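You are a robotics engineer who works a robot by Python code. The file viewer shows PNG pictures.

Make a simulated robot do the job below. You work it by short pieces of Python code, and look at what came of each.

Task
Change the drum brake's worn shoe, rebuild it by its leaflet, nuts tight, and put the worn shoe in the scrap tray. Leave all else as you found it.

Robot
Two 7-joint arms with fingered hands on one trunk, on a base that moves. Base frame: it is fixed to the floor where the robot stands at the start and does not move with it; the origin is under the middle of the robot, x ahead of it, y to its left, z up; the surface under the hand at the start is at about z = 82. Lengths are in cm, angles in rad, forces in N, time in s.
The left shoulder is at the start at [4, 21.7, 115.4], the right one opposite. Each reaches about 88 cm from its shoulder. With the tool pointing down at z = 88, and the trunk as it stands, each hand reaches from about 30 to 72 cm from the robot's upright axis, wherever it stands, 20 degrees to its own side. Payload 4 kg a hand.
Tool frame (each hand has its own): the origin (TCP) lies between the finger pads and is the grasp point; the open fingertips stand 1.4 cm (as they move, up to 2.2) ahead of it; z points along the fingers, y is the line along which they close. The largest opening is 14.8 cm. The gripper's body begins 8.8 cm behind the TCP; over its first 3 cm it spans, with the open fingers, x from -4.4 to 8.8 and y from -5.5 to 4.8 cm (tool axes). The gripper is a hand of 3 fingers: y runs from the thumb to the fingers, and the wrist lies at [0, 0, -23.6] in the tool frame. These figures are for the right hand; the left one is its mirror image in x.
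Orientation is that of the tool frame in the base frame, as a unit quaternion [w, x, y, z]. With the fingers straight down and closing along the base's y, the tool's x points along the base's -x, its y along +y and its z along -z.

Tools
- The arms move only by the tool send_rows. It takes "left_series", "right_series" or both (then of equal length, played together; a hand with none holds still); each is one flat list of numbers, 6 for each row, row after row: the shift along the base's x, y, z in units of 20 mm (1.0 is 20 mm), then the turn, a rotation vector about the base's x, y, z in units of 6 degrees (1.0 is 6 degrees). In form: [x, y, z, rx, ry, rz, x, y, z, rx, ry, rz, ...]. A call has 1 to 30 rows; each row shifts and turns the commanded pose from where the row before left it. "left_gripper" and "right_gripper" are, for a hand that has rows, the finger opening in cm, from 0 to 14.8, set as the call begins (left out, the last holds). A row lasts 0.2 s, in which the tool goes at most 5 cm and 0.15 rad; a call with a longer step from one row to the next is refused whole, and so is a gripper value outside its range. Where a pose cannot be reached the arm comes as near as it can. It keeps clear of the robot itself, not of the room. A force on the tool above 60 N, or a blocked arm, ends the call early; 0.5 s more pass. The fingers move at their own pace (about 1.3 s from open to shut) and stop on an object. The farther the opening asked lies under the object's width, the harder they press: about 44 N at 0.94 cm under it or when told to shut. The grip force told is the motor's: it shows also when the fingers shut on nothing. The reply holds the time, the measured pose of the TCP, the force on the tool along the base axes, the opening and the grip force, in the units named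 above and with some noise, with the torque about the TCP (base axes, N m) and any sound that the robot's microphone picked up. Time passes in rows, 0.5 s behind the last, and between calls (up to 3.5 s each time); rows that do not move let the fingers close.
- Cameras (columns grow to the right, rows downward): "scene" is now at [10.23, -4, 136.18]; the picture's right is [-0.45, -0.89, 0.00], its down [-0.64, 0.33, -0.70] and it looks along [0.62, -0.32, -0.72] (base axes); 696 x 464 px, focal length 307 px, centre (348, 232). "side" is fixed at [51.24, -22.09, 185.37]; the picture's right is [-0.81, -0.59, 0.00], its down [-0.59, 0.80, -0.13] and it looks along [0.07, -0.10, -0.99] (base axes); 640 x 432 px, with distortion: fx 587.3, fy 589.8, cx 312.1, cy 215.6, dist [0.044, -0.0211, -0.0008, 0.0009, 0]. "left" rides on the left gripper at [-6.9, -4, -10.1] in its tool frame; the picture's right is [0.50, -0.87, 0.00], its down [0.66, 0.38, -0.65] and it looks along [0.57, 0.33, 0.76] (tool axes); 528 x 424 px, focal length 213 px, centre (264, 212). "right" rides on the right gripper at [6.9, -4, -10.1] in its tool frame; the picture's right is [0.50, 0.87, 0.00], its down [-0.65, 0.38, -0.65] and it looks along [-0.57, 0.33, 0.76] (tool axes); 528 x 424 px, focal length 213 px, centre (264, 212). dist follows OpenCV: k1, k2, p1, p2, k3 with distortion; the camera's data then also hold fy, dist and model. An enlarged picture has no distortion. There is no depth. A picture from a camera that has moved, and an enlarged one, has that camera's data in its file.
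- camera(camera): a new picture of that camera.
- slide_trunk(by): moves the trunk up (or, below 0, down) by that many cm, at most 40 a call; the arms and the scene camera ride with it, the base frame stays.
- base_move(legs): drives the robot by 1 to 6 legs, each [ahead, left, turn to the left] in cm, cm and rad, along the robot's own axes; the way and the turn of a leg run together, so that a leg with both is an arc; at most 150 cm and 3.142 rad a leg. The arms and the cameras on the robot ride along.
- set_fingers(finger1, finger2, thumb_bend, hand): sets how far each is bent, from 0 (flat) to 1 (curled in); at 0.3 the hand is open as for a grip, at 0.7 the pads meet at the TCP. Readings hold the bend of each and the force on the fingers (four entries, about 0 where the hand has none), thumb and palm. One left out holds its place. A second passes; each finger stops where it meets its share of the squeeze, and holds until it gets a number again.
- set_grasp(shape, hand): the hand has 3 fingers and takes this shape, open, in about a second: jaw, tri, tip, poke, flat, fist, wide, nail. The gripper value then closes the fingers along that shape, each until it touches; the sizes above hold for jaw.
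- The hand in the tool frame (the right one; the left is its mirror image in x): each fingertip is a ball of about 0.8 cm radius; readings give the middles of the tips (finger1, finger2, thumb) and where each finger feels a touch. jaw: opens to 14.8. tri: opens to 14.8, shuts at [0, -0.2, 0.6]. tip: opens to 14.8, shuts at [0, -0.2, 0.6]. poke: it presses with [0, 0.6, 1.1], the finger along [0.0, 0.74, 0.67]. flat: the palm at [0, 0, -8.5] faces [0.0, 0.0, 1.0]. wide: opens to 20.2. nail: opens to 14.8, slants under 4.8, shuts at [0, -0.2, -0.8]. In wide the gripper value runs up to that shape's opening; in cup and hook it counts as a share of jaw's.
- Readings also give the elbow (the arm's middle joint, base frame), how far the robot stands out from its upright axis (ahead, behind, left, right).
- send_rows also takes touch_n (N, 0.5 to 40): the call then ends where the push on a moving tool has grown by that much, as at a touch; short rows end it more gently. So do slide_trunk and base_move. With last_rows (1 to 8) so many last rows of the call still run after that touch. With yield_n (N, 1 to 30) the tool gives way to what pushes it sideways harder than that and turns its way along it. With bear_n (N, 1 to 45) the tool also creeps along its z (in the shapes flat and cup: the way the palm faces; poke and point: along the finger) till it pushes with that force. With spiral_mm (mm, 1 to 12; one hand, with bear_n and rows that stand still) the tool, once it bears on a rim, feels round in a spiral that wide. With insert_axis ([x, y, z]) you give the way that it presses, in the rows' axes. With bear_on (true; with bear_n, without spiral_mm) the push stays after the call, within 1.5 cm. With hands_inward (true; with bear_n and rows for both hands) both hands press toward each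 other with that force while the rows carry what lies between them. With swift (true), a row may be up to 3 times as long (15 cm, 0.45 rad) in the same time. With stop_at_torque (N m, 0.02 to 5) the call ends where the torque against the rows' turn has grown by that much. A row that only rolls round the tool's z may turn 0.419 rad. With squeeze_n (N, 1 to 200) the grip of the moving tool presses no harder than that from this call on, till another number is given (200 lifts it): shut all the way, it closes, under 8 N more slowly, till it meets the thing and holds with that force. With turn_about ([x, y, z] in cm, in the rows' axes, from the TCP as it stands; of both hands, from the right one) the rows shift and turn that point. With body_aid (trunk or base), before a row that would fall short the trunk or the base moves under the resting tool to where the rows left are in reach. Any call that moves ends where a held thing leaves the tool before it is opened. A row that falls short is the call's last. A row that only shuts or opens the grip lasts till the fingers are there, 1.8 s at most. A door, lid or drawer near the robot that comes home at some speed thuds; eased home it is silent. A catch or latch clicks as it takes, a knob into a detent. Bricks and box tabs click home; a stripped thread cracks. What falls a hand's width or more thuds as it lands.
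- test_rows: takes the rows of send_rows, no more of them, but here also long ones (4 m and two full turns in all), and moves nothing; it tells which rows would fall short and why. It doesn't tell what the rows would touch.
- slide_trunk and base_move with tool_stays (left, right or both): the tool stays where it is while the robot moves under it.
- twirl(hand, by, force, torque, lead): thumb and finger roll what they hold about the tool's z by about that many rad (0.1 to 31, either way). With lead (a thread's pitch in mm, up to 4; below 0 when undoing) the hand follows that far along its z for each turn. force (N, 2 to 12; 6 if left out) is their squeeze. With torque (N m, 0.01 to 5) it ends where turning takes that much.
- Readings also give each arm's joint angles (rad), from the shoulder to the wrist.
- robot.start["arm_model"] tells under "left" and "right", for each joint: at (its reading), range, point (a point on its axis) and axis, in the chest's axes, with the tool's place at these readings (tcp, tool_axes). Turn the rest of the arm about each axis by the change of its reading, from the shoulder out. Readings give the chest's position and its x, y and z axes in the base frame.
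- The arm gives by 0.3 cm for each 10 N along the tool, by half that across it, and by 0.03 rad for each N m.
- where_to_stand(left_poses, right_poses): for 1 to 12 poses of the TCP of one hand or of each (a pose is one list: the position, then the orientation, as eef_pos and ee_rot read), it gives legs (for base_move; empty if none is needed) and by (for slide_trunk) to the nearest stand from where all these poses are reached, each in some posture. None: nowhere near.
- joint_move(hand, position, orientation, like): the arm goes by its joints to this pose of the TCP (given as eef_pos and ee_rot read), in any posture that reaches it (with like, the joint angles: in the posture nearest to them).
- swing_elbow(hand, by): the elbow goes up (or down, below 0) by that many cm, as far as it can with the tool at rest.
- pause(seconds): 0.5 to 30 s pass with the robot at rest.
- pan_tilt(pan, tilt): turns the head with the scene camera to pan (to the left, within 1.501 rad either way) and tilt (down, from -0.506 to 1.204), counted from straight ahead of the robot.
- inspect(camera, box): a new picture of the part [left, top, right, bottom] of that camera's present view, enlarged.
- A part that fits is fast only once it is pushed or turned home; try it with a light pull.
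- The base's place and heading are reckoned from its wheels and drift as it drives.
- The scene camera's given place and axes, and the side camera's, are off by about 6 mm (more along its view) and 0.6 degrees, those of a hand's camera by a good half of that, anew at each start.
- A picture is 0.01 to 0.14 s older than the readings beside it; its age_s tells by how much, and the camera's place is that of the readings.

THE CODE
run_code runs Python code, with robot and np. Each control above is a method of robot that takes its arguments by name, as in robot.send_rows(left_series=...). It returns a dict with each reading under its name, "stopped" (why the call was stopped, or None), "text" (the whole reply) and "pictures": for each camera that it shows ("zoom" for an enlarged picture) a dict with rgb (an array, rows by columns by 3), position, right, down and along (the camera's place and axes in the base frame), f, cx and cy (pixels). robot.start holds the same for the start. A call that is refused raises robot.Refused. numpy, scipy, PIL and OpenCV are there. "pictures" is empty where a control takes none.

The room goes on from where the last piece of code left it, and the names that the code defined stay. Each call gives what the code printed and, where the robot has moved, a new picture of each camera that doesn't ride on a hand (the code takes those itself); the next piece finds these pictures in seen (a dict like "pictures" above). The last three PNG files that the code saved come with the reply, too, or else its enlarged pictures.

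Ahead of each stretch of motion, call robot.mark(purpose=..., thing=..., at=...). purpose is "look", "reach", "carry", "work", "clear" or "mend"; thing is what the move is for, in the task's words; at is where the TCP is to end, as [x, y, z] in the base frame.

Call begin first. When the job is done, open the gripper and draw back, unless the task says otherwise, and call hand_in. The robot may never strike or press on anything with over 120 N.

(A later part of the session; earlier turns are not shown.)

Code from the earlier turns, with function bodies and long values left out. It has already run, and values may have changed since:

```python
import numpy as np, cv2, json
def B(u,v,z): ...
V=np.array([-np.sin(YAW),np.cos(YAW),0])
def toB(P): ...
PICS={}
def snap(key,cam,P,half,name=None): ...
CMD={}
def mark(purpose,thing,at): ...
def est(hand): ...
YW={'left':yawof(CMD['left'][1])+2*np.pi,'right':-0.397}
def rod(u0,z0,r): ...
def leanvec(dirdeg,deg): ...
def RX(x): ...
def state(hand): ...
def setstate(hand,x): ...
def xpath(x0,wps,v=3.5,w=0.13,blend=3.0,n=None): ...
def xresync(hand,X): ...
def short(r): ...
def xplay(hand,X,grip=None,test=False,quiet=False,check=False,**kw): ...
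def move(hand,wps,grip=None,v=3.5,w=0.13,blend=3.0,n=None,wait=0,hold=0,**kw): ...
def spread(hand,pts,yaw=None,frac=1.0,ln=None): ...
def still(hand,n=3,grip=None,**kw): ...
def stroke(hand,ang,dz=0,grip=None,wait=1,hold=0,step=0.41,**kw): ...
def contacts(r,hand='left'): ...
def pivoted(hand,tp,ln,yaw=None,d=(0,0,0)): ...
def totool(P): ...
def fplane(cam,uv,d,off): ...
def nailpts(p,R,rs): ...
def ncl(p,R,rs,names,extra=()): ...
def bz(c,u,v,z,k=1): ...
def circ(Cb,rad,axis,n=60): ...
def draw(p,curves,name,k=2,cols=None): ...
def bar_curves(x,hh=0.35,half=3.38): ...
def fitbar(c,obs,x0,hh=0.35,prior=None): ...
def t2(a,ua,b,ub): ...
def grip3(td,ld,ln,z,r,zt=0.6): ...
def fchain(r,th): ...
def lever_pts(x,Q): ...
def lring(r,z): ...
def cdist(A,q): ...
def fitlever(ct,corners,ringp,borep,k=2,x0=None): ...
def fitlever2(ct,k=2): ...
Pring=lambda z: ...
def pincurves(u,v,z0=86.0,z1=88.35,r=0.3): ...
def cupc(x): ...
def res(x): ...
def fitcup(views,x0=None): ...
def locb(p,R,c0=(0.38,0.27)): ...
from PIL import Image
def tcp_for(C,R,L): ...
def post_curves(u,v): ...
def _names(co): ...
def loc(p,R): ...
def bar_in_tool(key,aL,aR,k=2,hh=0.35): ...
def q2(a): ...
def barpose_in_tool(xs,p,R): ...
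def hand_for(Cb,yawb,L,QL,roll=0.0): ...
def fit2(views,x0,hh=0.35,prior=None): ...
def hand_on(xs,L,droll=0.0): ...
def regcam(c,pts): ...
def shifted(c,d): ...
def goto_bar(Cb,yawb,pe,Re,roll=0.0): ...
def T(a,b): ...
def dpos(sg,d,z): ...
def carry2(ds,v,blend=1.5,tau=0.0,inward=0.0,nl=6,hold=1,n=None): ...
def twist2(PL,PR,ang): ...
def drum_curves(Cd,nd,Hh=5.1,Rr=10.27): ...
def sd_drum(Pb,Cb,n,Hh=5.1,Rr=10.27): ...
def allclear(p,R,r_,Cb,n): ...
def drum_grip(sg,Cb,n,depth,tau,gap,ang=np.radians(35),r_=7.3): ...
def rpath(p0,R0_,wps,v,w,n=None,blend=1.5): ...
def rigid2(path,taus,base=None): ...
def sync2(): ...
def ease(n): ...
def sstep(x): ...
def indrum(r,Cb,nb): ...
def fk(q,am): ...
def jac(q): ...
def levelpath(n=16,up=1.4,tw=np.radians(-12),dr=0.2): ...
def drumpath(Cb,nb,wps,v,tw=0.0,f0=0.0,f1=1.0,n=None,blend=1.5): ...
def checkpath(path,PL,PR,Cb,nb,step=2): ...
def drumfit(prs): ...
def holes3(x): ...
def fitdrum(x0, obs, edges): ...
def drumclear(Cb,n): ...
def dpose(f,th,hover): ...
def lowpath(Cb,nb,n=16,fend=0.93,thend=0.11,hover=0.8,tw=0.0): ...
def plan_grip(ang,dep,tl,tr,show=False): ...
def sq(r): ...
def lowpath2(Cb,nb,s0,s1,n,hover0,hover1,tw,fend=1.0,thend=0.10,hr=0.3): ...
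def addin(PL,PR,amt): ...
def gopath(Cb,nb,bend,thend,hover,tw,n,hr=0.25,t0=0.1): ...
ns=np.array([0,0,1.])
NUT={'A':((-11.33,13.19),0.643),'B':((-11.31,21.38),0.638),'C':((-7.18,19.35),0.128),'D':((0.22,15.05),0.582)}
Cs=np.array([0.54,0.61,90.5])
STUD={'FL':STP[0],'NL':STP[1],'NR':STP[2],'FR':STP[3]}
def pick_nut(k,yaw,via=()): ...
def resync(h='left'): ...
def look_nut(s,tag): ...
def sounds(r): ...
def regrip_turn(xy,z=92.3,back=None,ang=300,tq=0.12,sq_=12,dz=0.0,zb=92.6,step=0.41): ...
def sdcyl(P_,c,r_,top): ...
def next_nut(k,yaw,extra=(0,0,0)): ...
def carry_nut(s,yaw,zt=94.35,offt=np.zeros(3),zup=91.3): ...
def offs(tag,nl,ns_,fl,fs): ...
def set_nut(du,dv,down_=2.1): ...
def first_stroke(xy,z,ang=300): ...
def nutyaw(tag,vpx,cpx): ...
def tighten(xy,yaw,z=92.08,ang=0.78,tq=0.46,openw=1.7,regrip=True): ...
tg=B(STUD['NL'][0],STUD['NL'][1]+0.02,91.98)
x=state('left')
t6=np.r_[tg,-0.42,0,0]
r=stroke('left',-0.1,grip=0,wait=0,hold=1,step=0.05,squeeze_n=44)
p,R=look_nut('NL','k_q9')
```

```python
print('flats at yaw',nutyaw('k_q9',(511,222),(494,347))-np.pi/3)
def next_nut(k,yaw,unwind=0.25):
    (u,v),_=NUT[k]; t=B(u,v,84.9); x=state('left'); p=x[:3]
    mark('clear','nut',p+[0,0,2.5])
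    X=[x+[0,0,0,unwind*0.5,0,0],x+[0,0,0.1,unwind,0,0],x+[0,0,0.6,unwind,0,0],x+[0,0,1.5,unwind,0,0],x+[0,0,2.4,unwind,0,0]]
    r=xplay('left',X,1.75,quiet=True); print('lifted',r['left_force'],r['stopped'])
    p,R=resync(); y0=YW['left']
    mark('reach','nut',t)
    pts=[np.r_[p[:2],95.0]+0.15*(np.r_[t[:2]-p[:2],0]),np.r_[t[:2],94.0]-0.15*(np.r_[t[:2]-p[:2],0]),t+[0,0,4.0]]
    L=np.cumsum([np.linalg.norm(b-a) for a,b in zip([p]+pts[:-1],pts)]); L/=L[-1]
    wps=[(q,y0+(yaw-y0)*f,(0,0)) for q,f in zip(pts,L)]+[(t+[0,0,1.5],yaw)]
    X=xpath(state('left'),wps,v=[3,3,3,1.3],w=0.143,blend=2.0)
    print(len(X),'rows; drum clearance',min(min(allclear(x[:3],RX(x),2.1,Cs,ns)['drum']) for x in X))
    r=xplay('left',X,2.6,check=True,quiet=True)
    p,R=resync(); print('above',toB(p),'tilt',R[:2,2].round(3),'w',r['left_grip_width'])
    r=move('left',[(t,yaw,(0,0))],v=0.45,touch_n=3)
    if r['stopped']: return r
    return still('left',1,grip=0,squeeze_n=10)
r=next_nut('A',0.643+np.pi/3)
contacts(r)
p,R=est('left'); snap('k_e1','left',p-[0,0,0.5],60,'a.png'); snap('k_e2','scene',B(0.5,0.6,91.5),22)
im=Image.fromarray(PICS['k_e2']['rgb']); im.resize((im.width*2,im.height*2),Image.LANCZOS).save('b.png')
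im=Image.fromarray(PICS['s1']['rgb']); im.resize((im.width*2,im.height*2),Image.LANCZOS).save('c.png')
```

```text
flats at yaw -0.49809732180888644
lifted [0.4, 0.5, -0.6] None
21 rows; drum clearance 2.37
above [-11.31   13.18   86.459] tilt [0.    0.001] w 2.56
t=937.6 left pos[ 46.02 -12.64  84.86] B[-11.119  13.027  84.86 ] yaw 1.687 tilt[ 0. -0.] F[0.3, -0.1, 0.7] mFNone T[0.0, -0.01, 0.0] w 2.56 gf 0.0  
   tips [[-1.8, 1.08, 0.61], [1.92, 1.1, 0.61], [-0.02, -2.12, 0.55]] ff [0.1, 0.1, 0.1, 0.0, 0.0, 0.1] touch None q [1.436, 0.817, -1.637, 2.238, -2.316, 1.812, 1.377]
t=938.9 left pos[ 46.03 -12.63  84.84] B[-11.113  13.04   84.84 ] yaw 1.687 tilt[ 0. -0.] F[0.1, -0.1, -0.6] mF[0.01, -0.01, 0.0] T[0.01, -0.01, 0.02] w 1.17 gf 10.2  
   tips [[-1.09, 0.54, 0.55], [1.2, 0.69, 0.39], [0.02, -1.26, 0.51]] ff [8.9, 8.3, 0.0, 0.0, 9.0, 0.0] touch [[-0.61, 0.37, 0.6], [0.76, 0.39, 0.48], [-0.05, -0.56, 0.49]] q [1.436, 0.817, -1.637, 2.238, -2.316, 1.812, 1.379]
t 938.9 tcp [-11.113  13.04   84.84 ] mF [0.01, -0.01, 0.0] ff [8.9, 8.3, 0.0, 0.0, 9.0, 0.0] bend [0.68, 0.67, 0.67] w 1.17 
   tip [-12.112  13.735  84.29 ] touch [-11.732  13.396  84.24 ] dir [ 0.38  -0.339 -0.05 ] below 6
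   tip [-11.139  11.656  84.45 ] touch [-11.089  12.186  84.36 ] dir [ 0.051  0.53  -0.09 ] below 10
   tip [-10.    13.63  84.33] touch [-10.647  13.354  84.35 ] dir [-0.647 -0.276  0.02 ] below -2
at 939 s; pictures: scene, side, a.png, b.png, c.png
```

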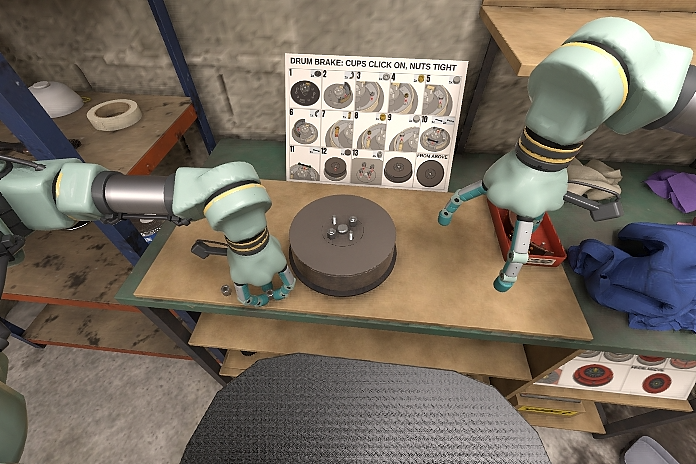

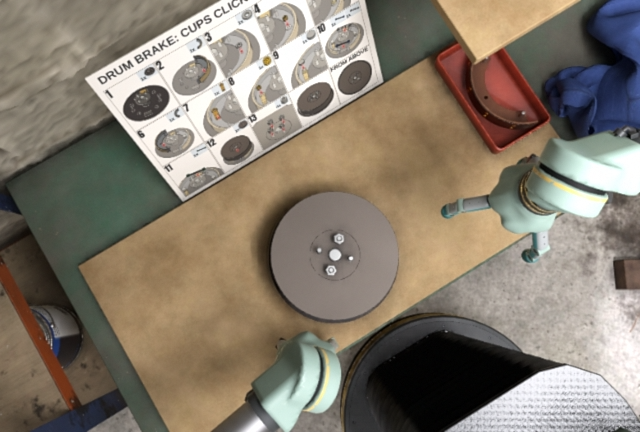

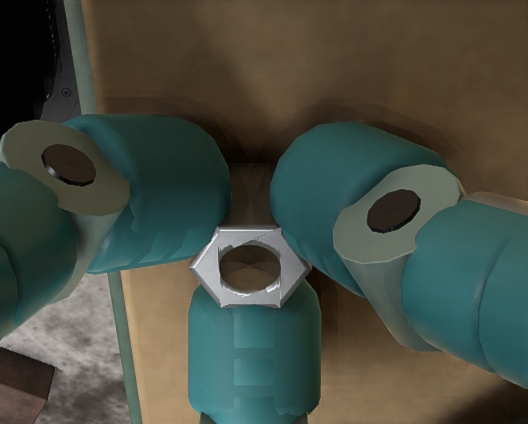

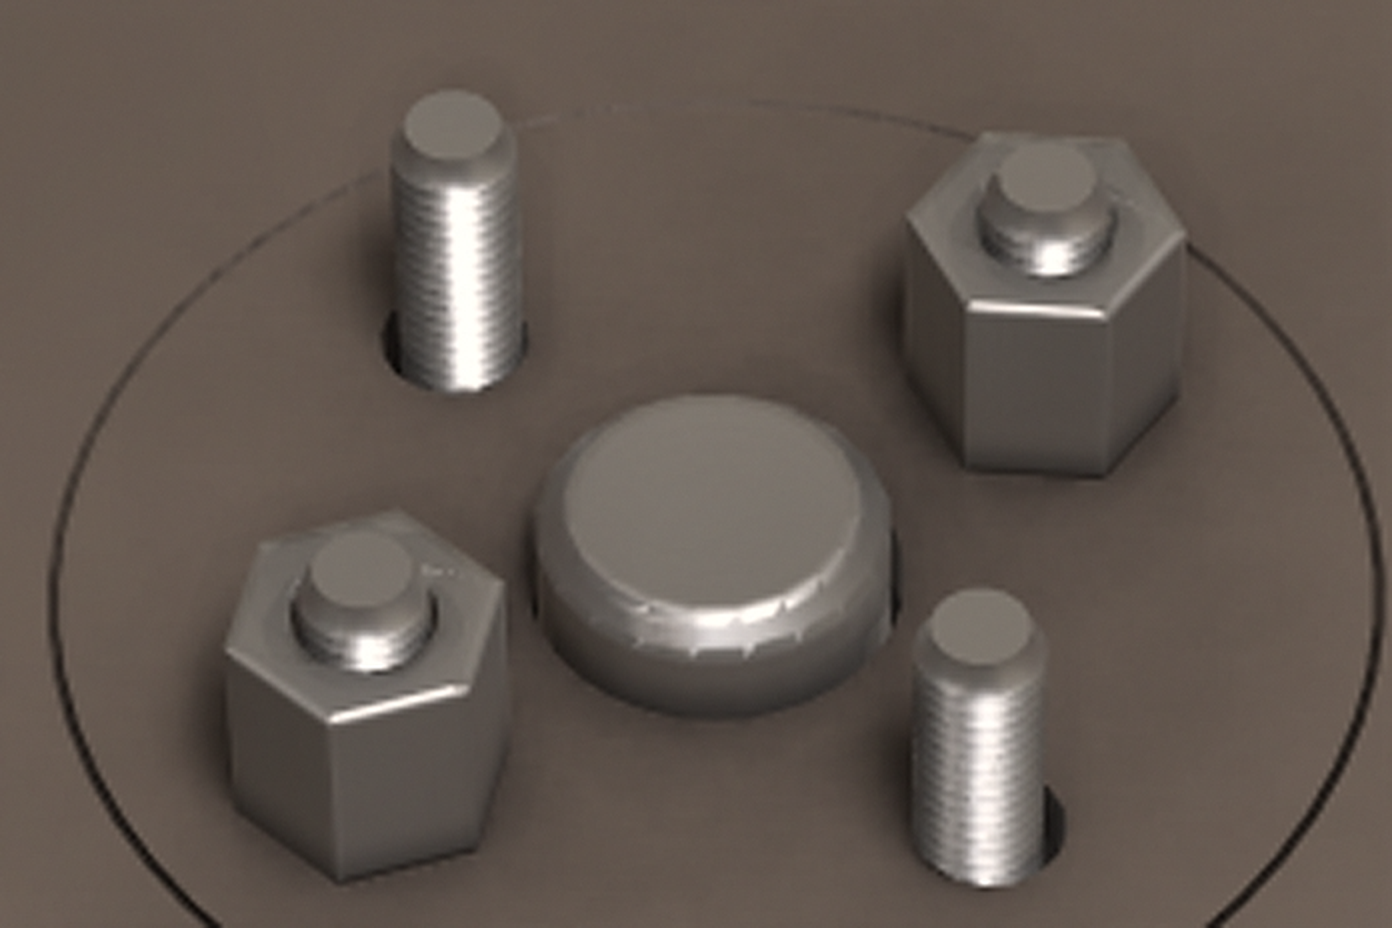

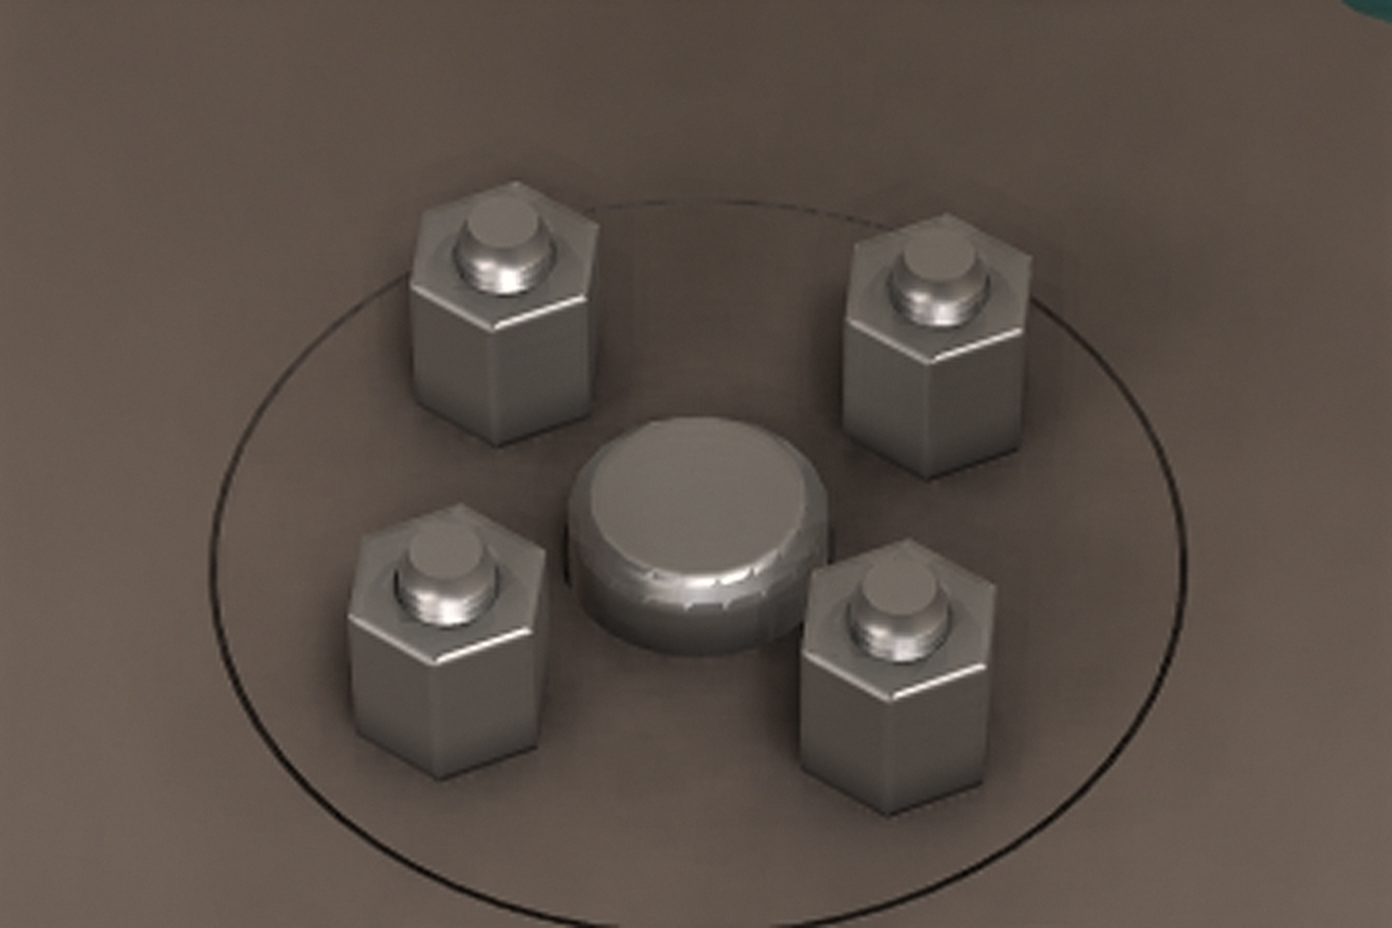

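```python
r=carry_nut('FL',3.7,zt=94.1,offt=np.array([0.04,0.03,0]),zup=88.5)
p,R=look_nut('FL','k_r1')
```

```text
19 rows; drum clearance 2.2
t=943.2 left pos[ 54.48 -27.58  94.11] B[ 2.354  2.385 94.11 ] yaw -2.578 tilt[0.004 0.001] F[-0.6, 0.9, -0.7] mFNone T[-0.01, -0.02, -0.02] w 1.17 gf 10.1  
   tips [[-1.09, 0.54, 0.55], [1.2, 0.69, 0.39], [0.02, -1.26, 0.51]] ff [8.8, 8.4, 0.0, 0.0, 8.9, 0.0] touch [[-0.6, 0.38, 0.61], [0.78, 0.34, 0.48], [0.0, -0.66, 0.54]] q [1.47, 0.394, -1.316, 1.621, -2.466, 2.243, 2.934]
tcp [ 2.395  2.435 94.126] tilt [0.003 0.001] stud [ 2.4   2.43 92.41]
l stud top px [524. 417.]
s stud top px [686. 562.]
at 943 s; pictures: scene, side, a.png, b.png
```

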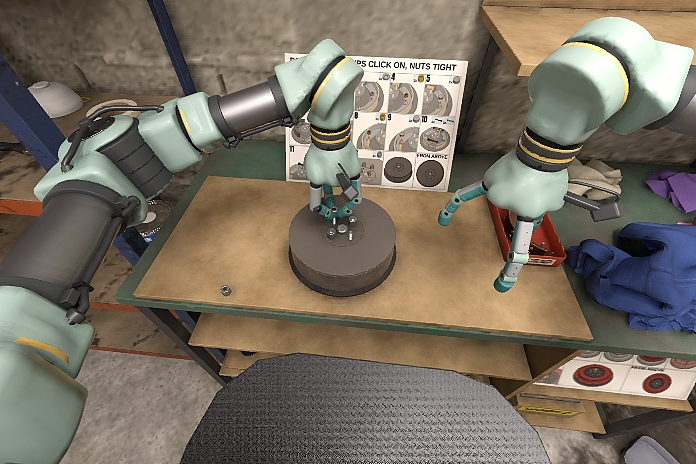

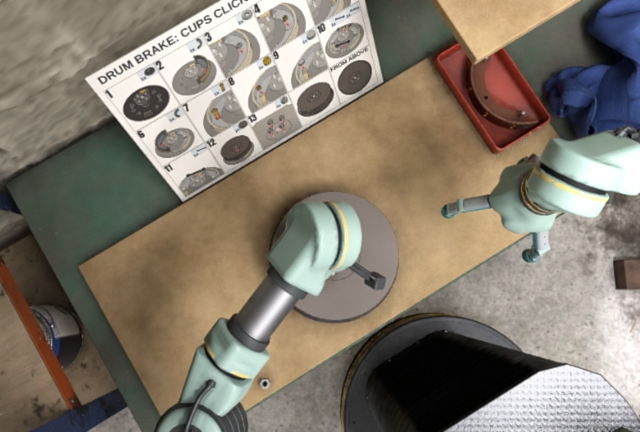

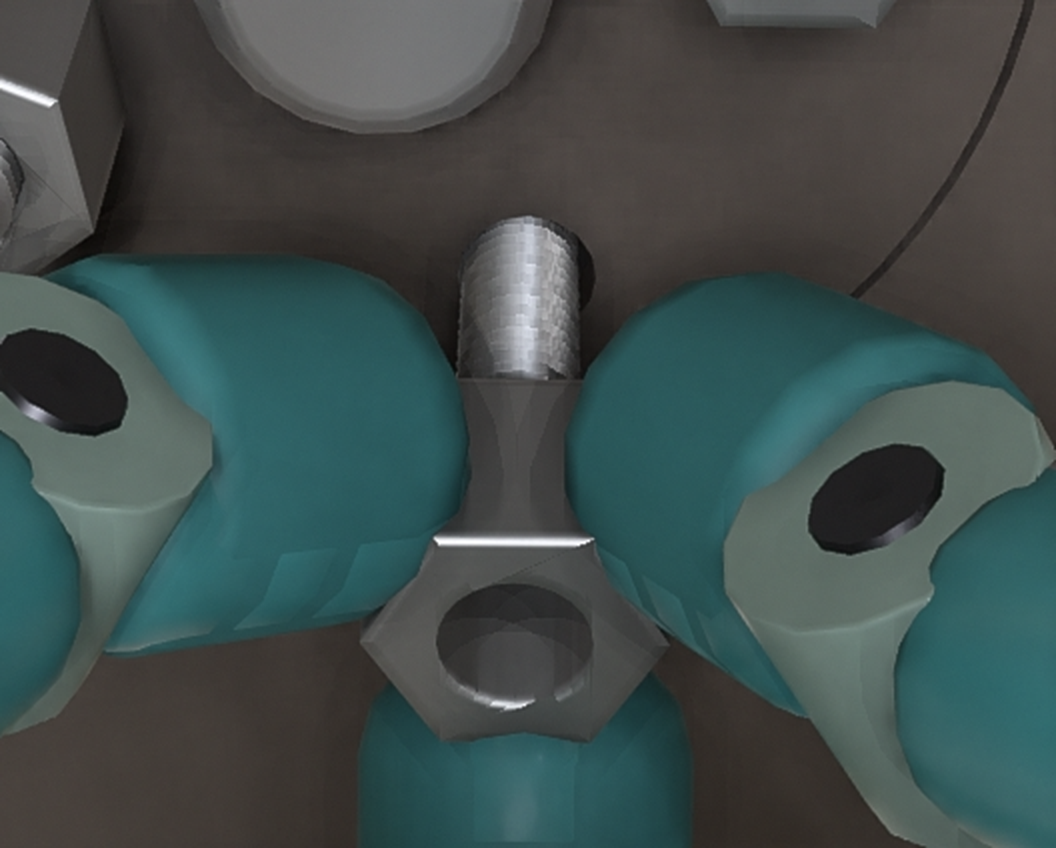

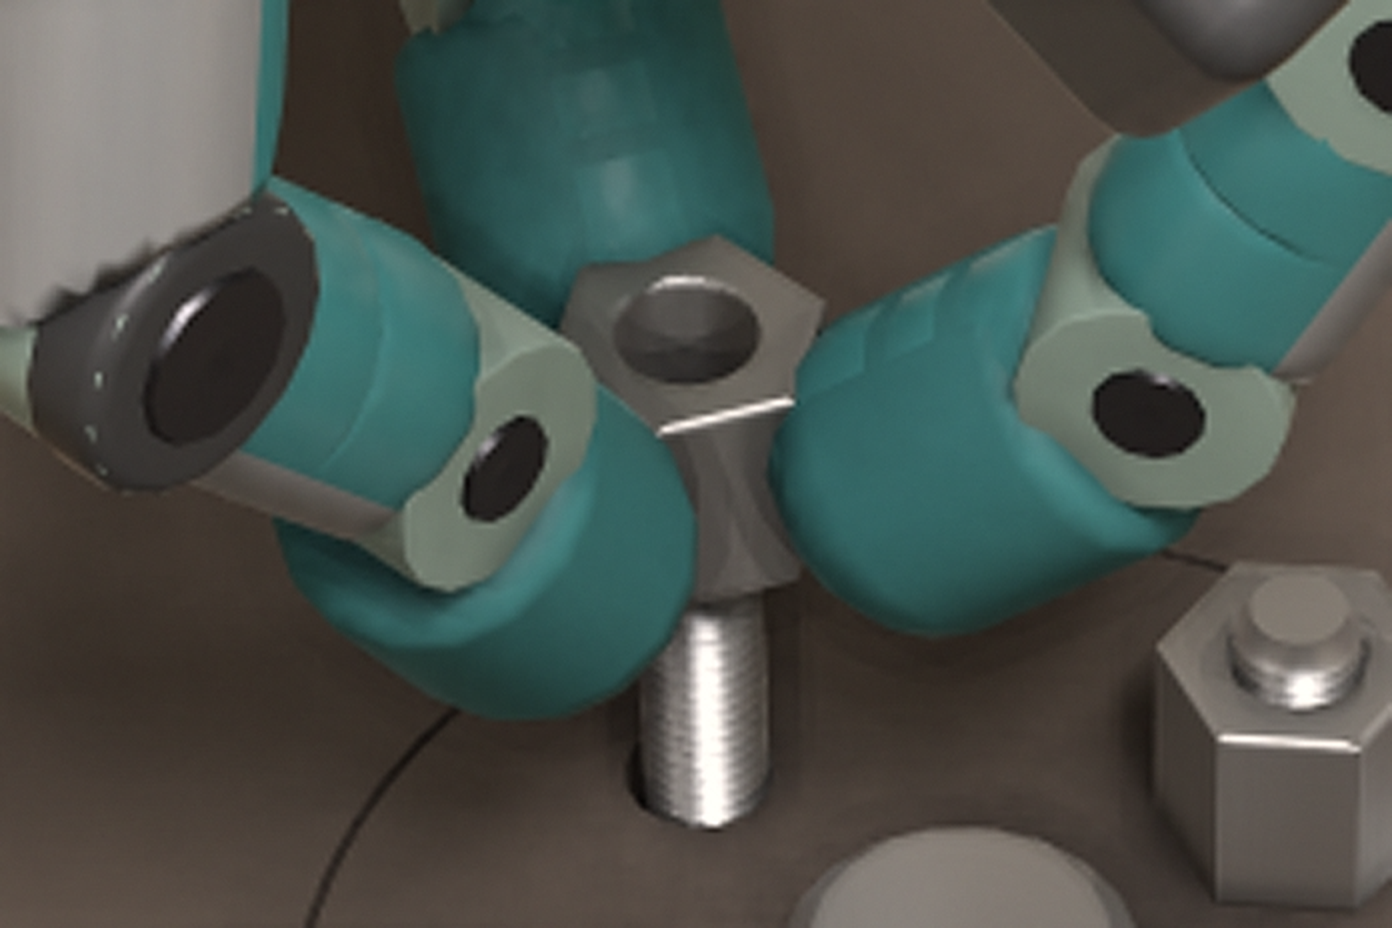

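```python
d=offs('k_r1',(515,646),(688,331),(522,263),(706,780))
assert np.linalg.norm(d[:2])<0.25
r=set_nut(d[0],d[1],down_=1.7)
p,R=look_nut('FL','k_r2')
```

```text
nut top [ 2.5   2.41 94.35] [0.08, 0.08] stud foot [ 2.57  2.44 90.31] [0.03, 0.03] diff [ 0.07  0.03 -4.04]
  by height [-0.19 -0.09 -3.7 ]
  by height [-0.18  0.01 -3.7 ]
t=945.4 left pos[ 54.46 -27.55  92.48] B[ 2.324  2.405 92.48 ] yaw -2.576 tilt[0.001 0.002] F[-1.3, -0.1, -0.1] mFNone T[-0.01, 0.04, 0.0] w 1.0 gf 9.4  
   tips [[-1.09, 0.54, 0.55], [1.28, 0.8, 0.5], [0.07, -1.18, 0.63]] ff [9.9, 8.3, 0.1, 0.0, 9.1, 0.0] touch [[-0.62, 0.43, 0.6], [0.67, 0.53, 0.49], [-0.01, -0.63, 0.58]] q [1.436, 0.396, -1.319, 1.62, -2.48, 2.218, 2.943]
tcp [ 2.343  2.469 92.418] tilt [0.    0.003] stud [ 2.4   2.43 92.41]
l stud top px [523. 390.]
s stud top px [717. 561.]
at 945 s; pictures: scene, side, a.png, b.png
```

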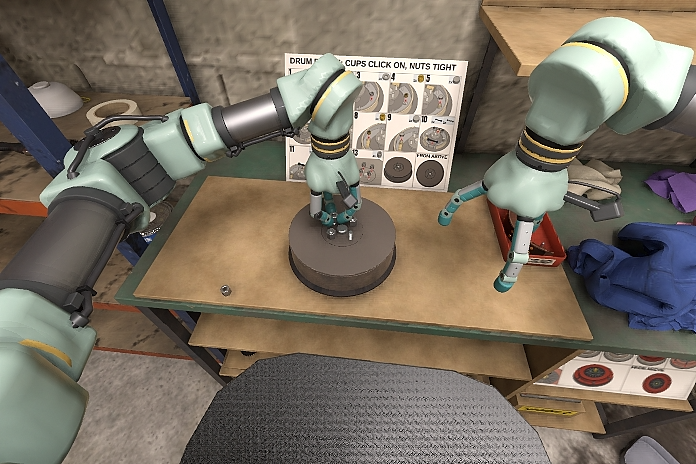

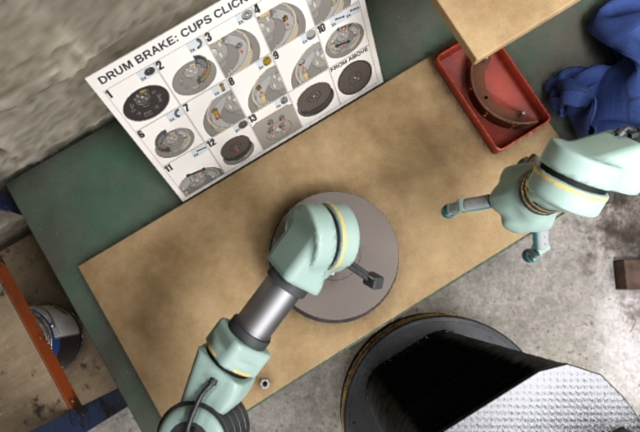

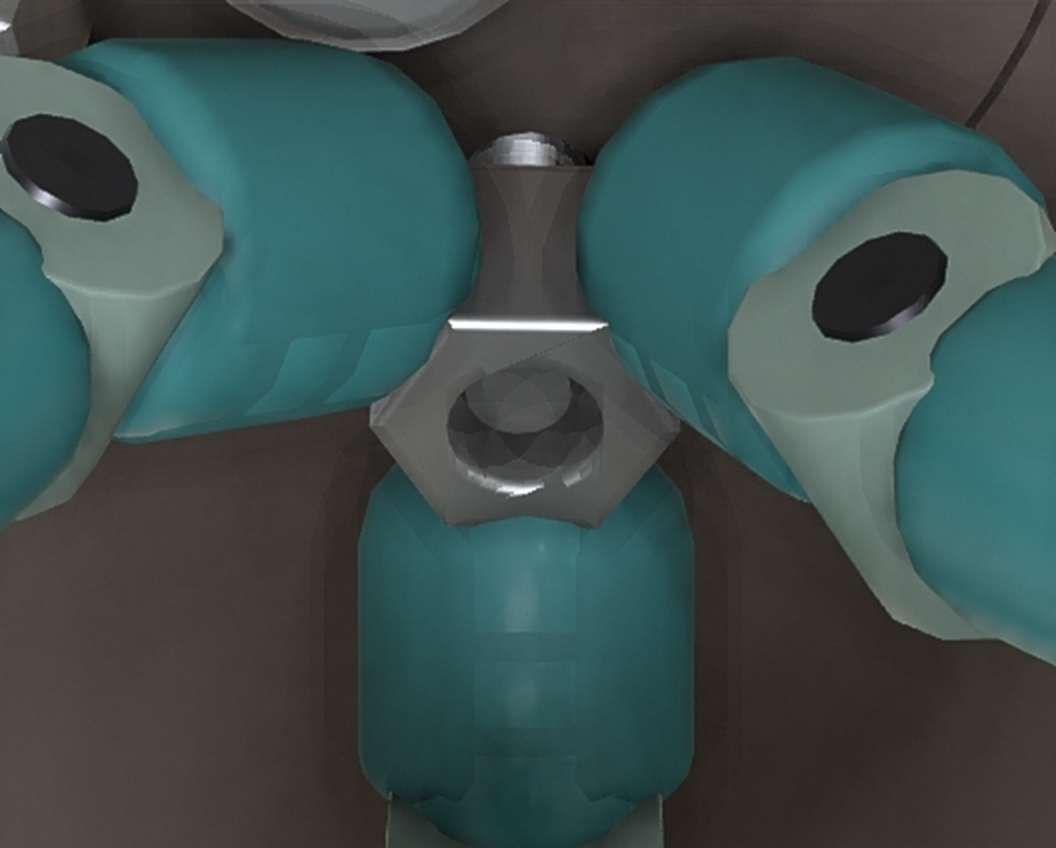

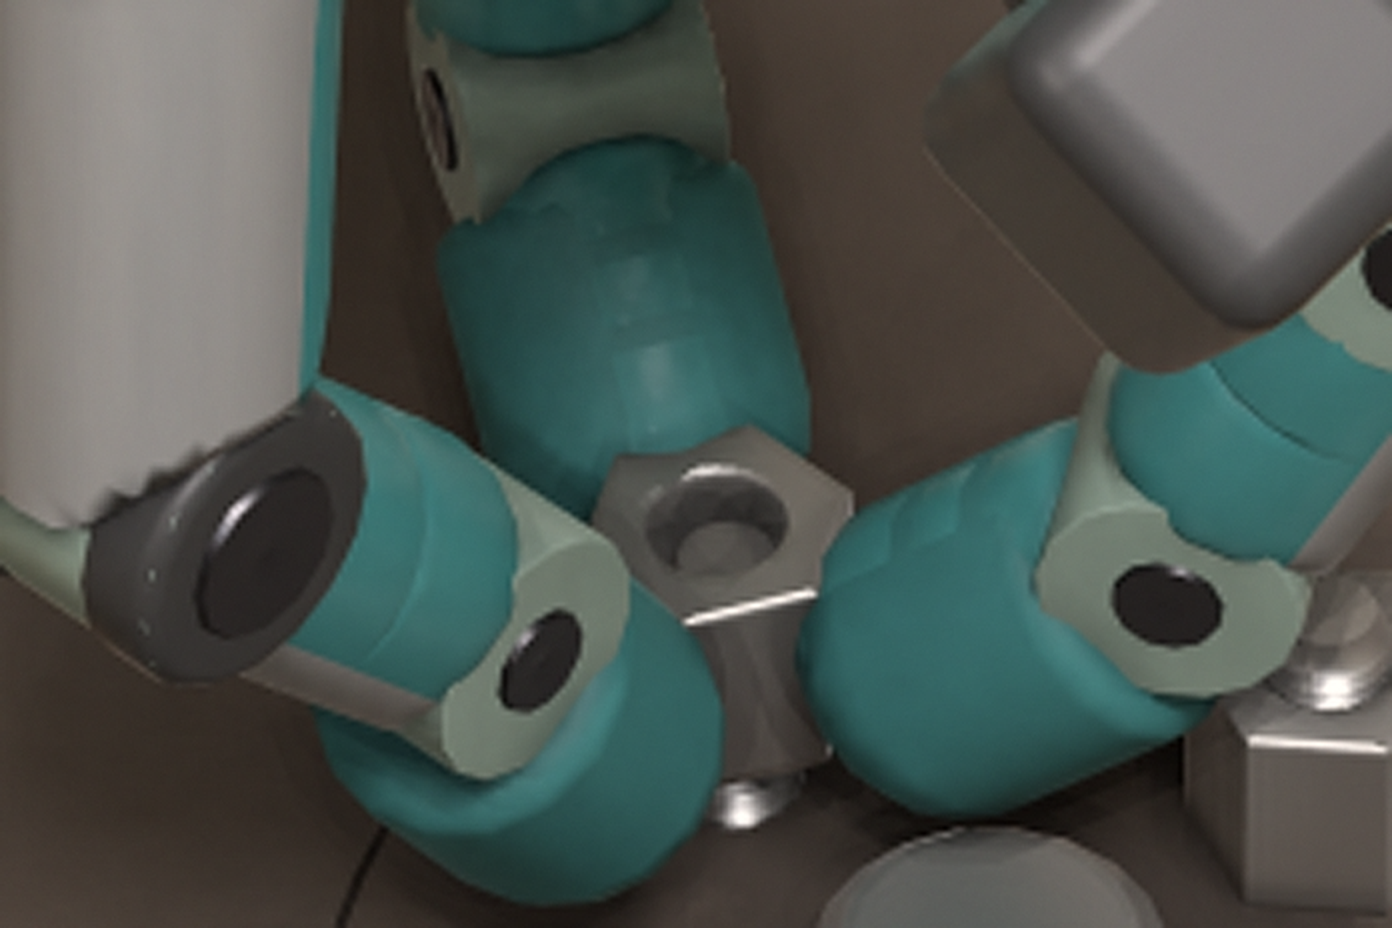

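```python
XY=B(STUD['FL'][0],STUD['FL'][1],0)[:2]
mark('work','nut',np.r_[XY,92.3])
print(toB(CMD['left'][0]))
r=still('left',1,grip=1.7,quiet=True)
snap('k_r3','left',B(STUD['FL'][0],STUD['FL'][1],93.0),48,'c.png')
x=state('left'); n=13; d=np.r_[XY[0]+0.05-x[0],XY[1]-x[1],92.3-x[2],-np.radians(300),0,0]
r=xplay('left',[x]+[x+d*(i+1)/n for i in range(n)],0,squeeze_n=11,stop_at_torque=0.15); print(sounds(r))
p,R=look_nut('FL','k_r4')
```

```text
[ 2.472  2.405 92.4  ]
t=950.2 left pos[ 54.57 -27.61  92.23] B[ 2.449  2.391 92.23 ] yaw -1.528 tilt[-0.004  0.004] F[-1.1, 0.9, 1.1] mFNone T[0.0, 0.01, 0.0] w 1.05 gf 11.3  
   tips [[-1.2, 0.62, 0.62], [1.13, 0.64, 0.55], [-0.01, -1.2, 0.63]] ff [10.0, 9.2, 0.2, 0.0, 11.9, 0.0] touch [[-0.77, 0.35, 0.59], [0.6, 0.42, 0.48], [0.07, -0.68, 0.59]] q [1.822, 0.374, -1.925, 1.613, -1.801, 1.56, -1.995]
[]
tcp [ 2.388  2.379 92.183] tilt [-0.003  0.004] stud [ 2.4   2.43 92.41]
l stud top px [521. 386.]
s stud top px [717. 561.]
at 950 s; pictures: scene, side, c.png, a.png, b.png
```

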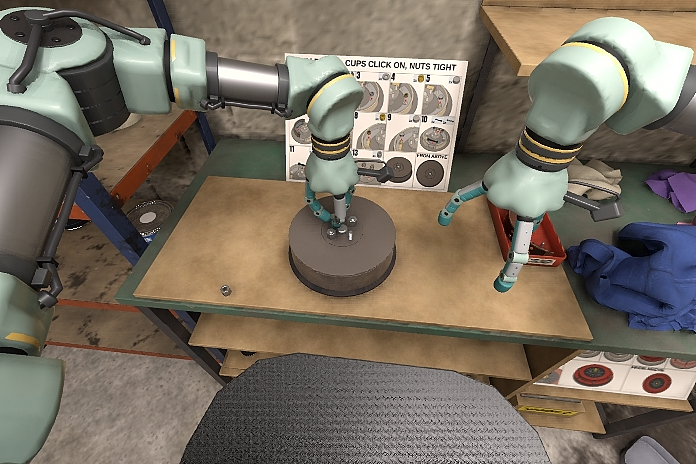

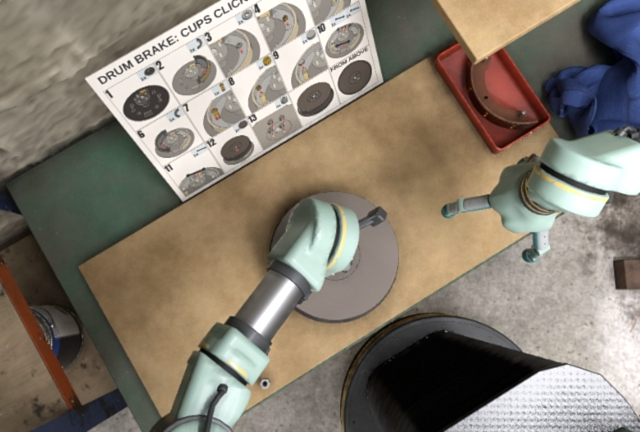

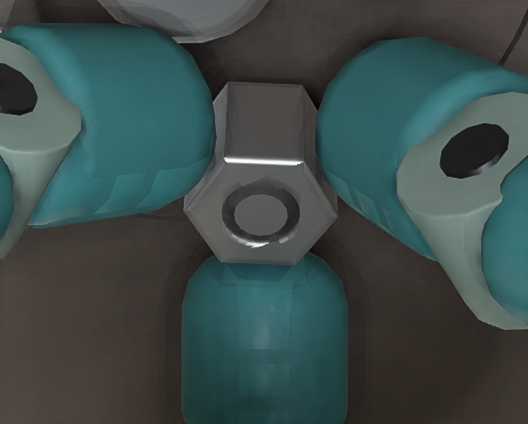

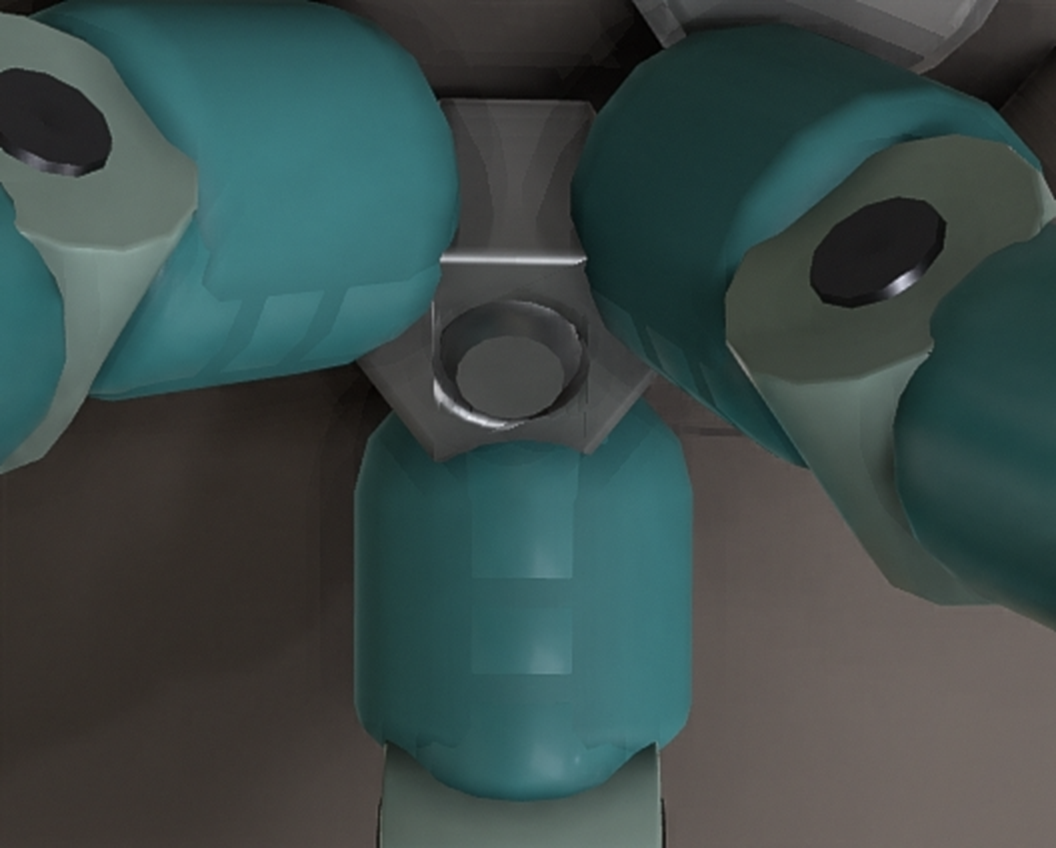

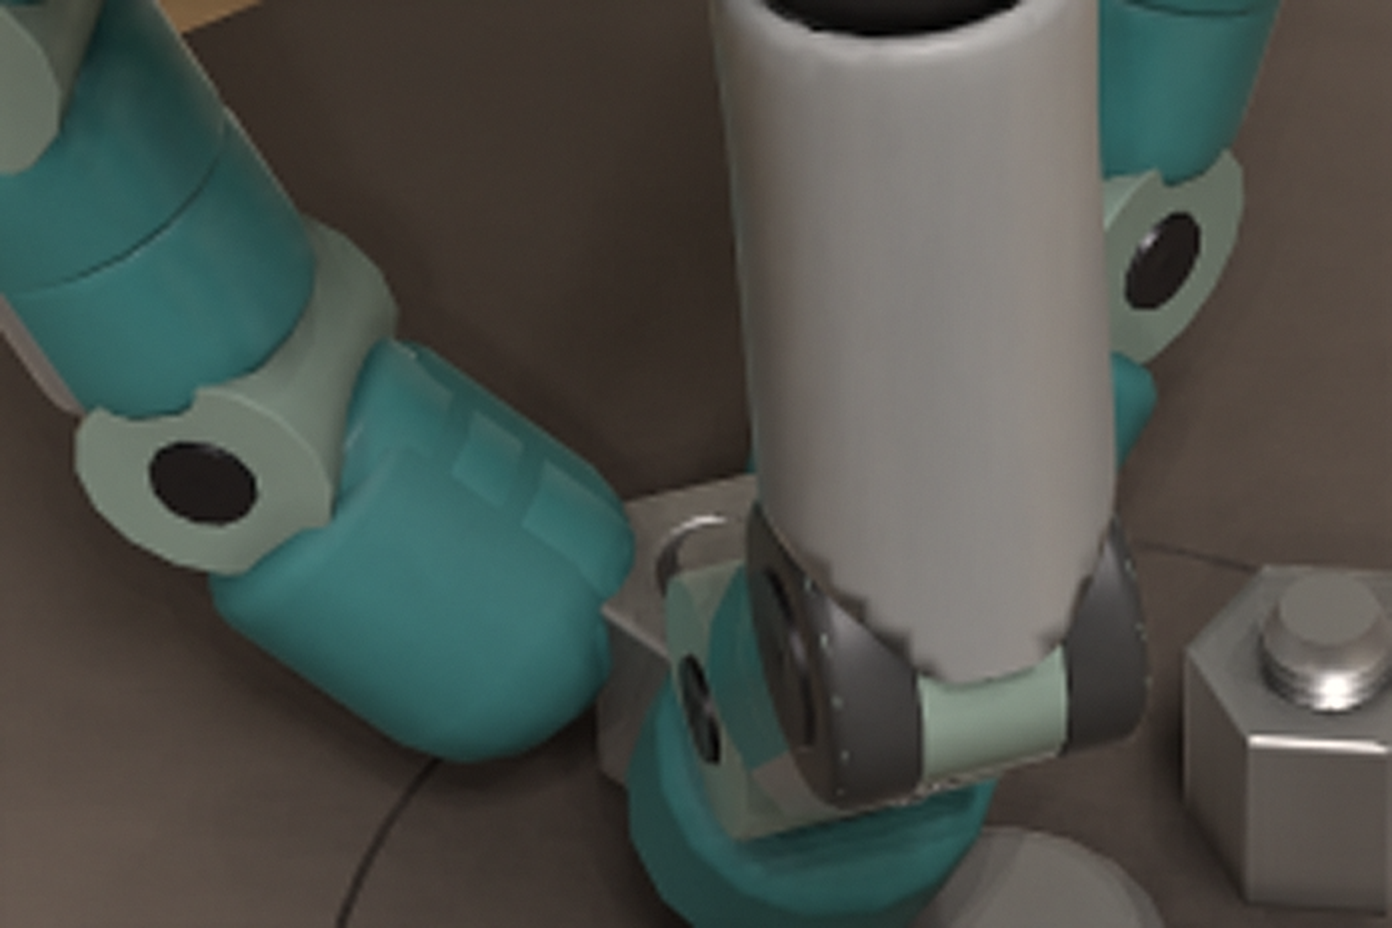

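```python
XY=CMD['left'][0][:2]+(0.02*V)[:2]
mark('work','nut',np.r_[XY,92.15])
for z,bk,an,s_ in ((92.33,300,300,12),(92.28,300,300,12),(92.15,240,200,15)):
    r=regrip_turn(XY,z=z,back=np.radians(bk),ang=an,tq=0.15,zb=92.85,sq_=s_)
    if r['stopped']: break
p,R=look_nut('FL','k_r5')
```

```text
back at [ 2.527  2.384 92.416] yaw 3.7 F [0.3, 1.3, 1.3] ff [1.8, 0.0, 0.0, 0.0, 0.0, 0.0]
t=957.8 left pos[ 54.52 -27.65  92.14] B[ 2.417  2.335 92.14 ] yaw -1.534 tilt[-0.001  0.004] F[3.5, -2.9, 0.6] mFNone T[-0.05, 0.03, 0.03] w 1.33 gf 11.9  
   tips [[-1.11, 0.64, 0.6], [1.06, 0.57, 0.49], [0.03, -1.33, 0.55]] ff [10.8, 9.2, 0.0, 0.1, 11.2, 0.0] touch [[-0.63, 0.24, 0.57], [0.63, 0.45, 0.6], [-0.14, -0.9, 0.68]] q [1.826, 0.374, -1.932, 1.618, -1.799, 1.55, -1.99]
[] yaw -1.54 turned 300
back at [ 2.41   2.362 92.254] yaw 3.7 F [-0.9, 1.6, 3.1] ff [1.9, 0.0, 0.1, 0.1, 0.0, 0.1]
t=965.6 left pos[ 54.52 -27.65  92.19] B[ 2.417  2.335 92.19 ] yaw -1.528 tilt[0.001 0.004] F[0.2, -0.5, 0.0] mFNone T[-0.03, 0.01, 0.04] w 1.13 gf 11.6  
   tips [[-1.04, 0.51, 0.58], [1.08, 0.69, 0.58], [0.0, -1.11, 0.51]] ff [10.7, 10.3, 0.0, 0.0, 17.6, 0.1] touch [[-0.63, 0.38, 0.57], [0.68, 0.42, 0.57], [-0.07, -0.84, 0.75]] q [1.834, 0.368, -1.941, 1.613, -1.785, 1.546, -1.99]
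[] yaw -1.54 turned 300
back at [ 2.393  2.297 92.369] yaw 2.65 F [-1.7, 0.5, 5.5] ff [5.9, 0.0, 0.1, 0.0, 0.0, 0.1]
t=971.5 left pos[ 54.6  -27.58  92.09] B[ 2.465  2.43  92.09 ] yaw -0.836 tilt[-0.003 -0.001] F[3.4, -0.4, -0.2] mFNone T[0.01, 0.02, 0.09] w 1.19 gf 14.5  
   tips [[-1.1, 0.61, 0.55], [1.12, 0.77, 0.63], [0.03, -1.24, 0.5]] ff [13.3, 15.3, 0.1, 0.0, 25.8, 0.0] touch [[-0.72, 0.3, 0.38], [0.77, 0.39, 0.57], [0.2, -1.04, 0.81]] q [1.799, 0.38, -1.895, 1.616, -1.834, 1.583, -1.3]
[] yaw -0.84 turned 200
tcp [ 2.535  2.408 92.109] tilt [-0.003 -0.   ] stud [ 2.4   2.43 92.41]
l stud top px [507. 390.]
s stud top px [717. 567.]
at 972 s; pictures: scene, side, a.png, b.png
```

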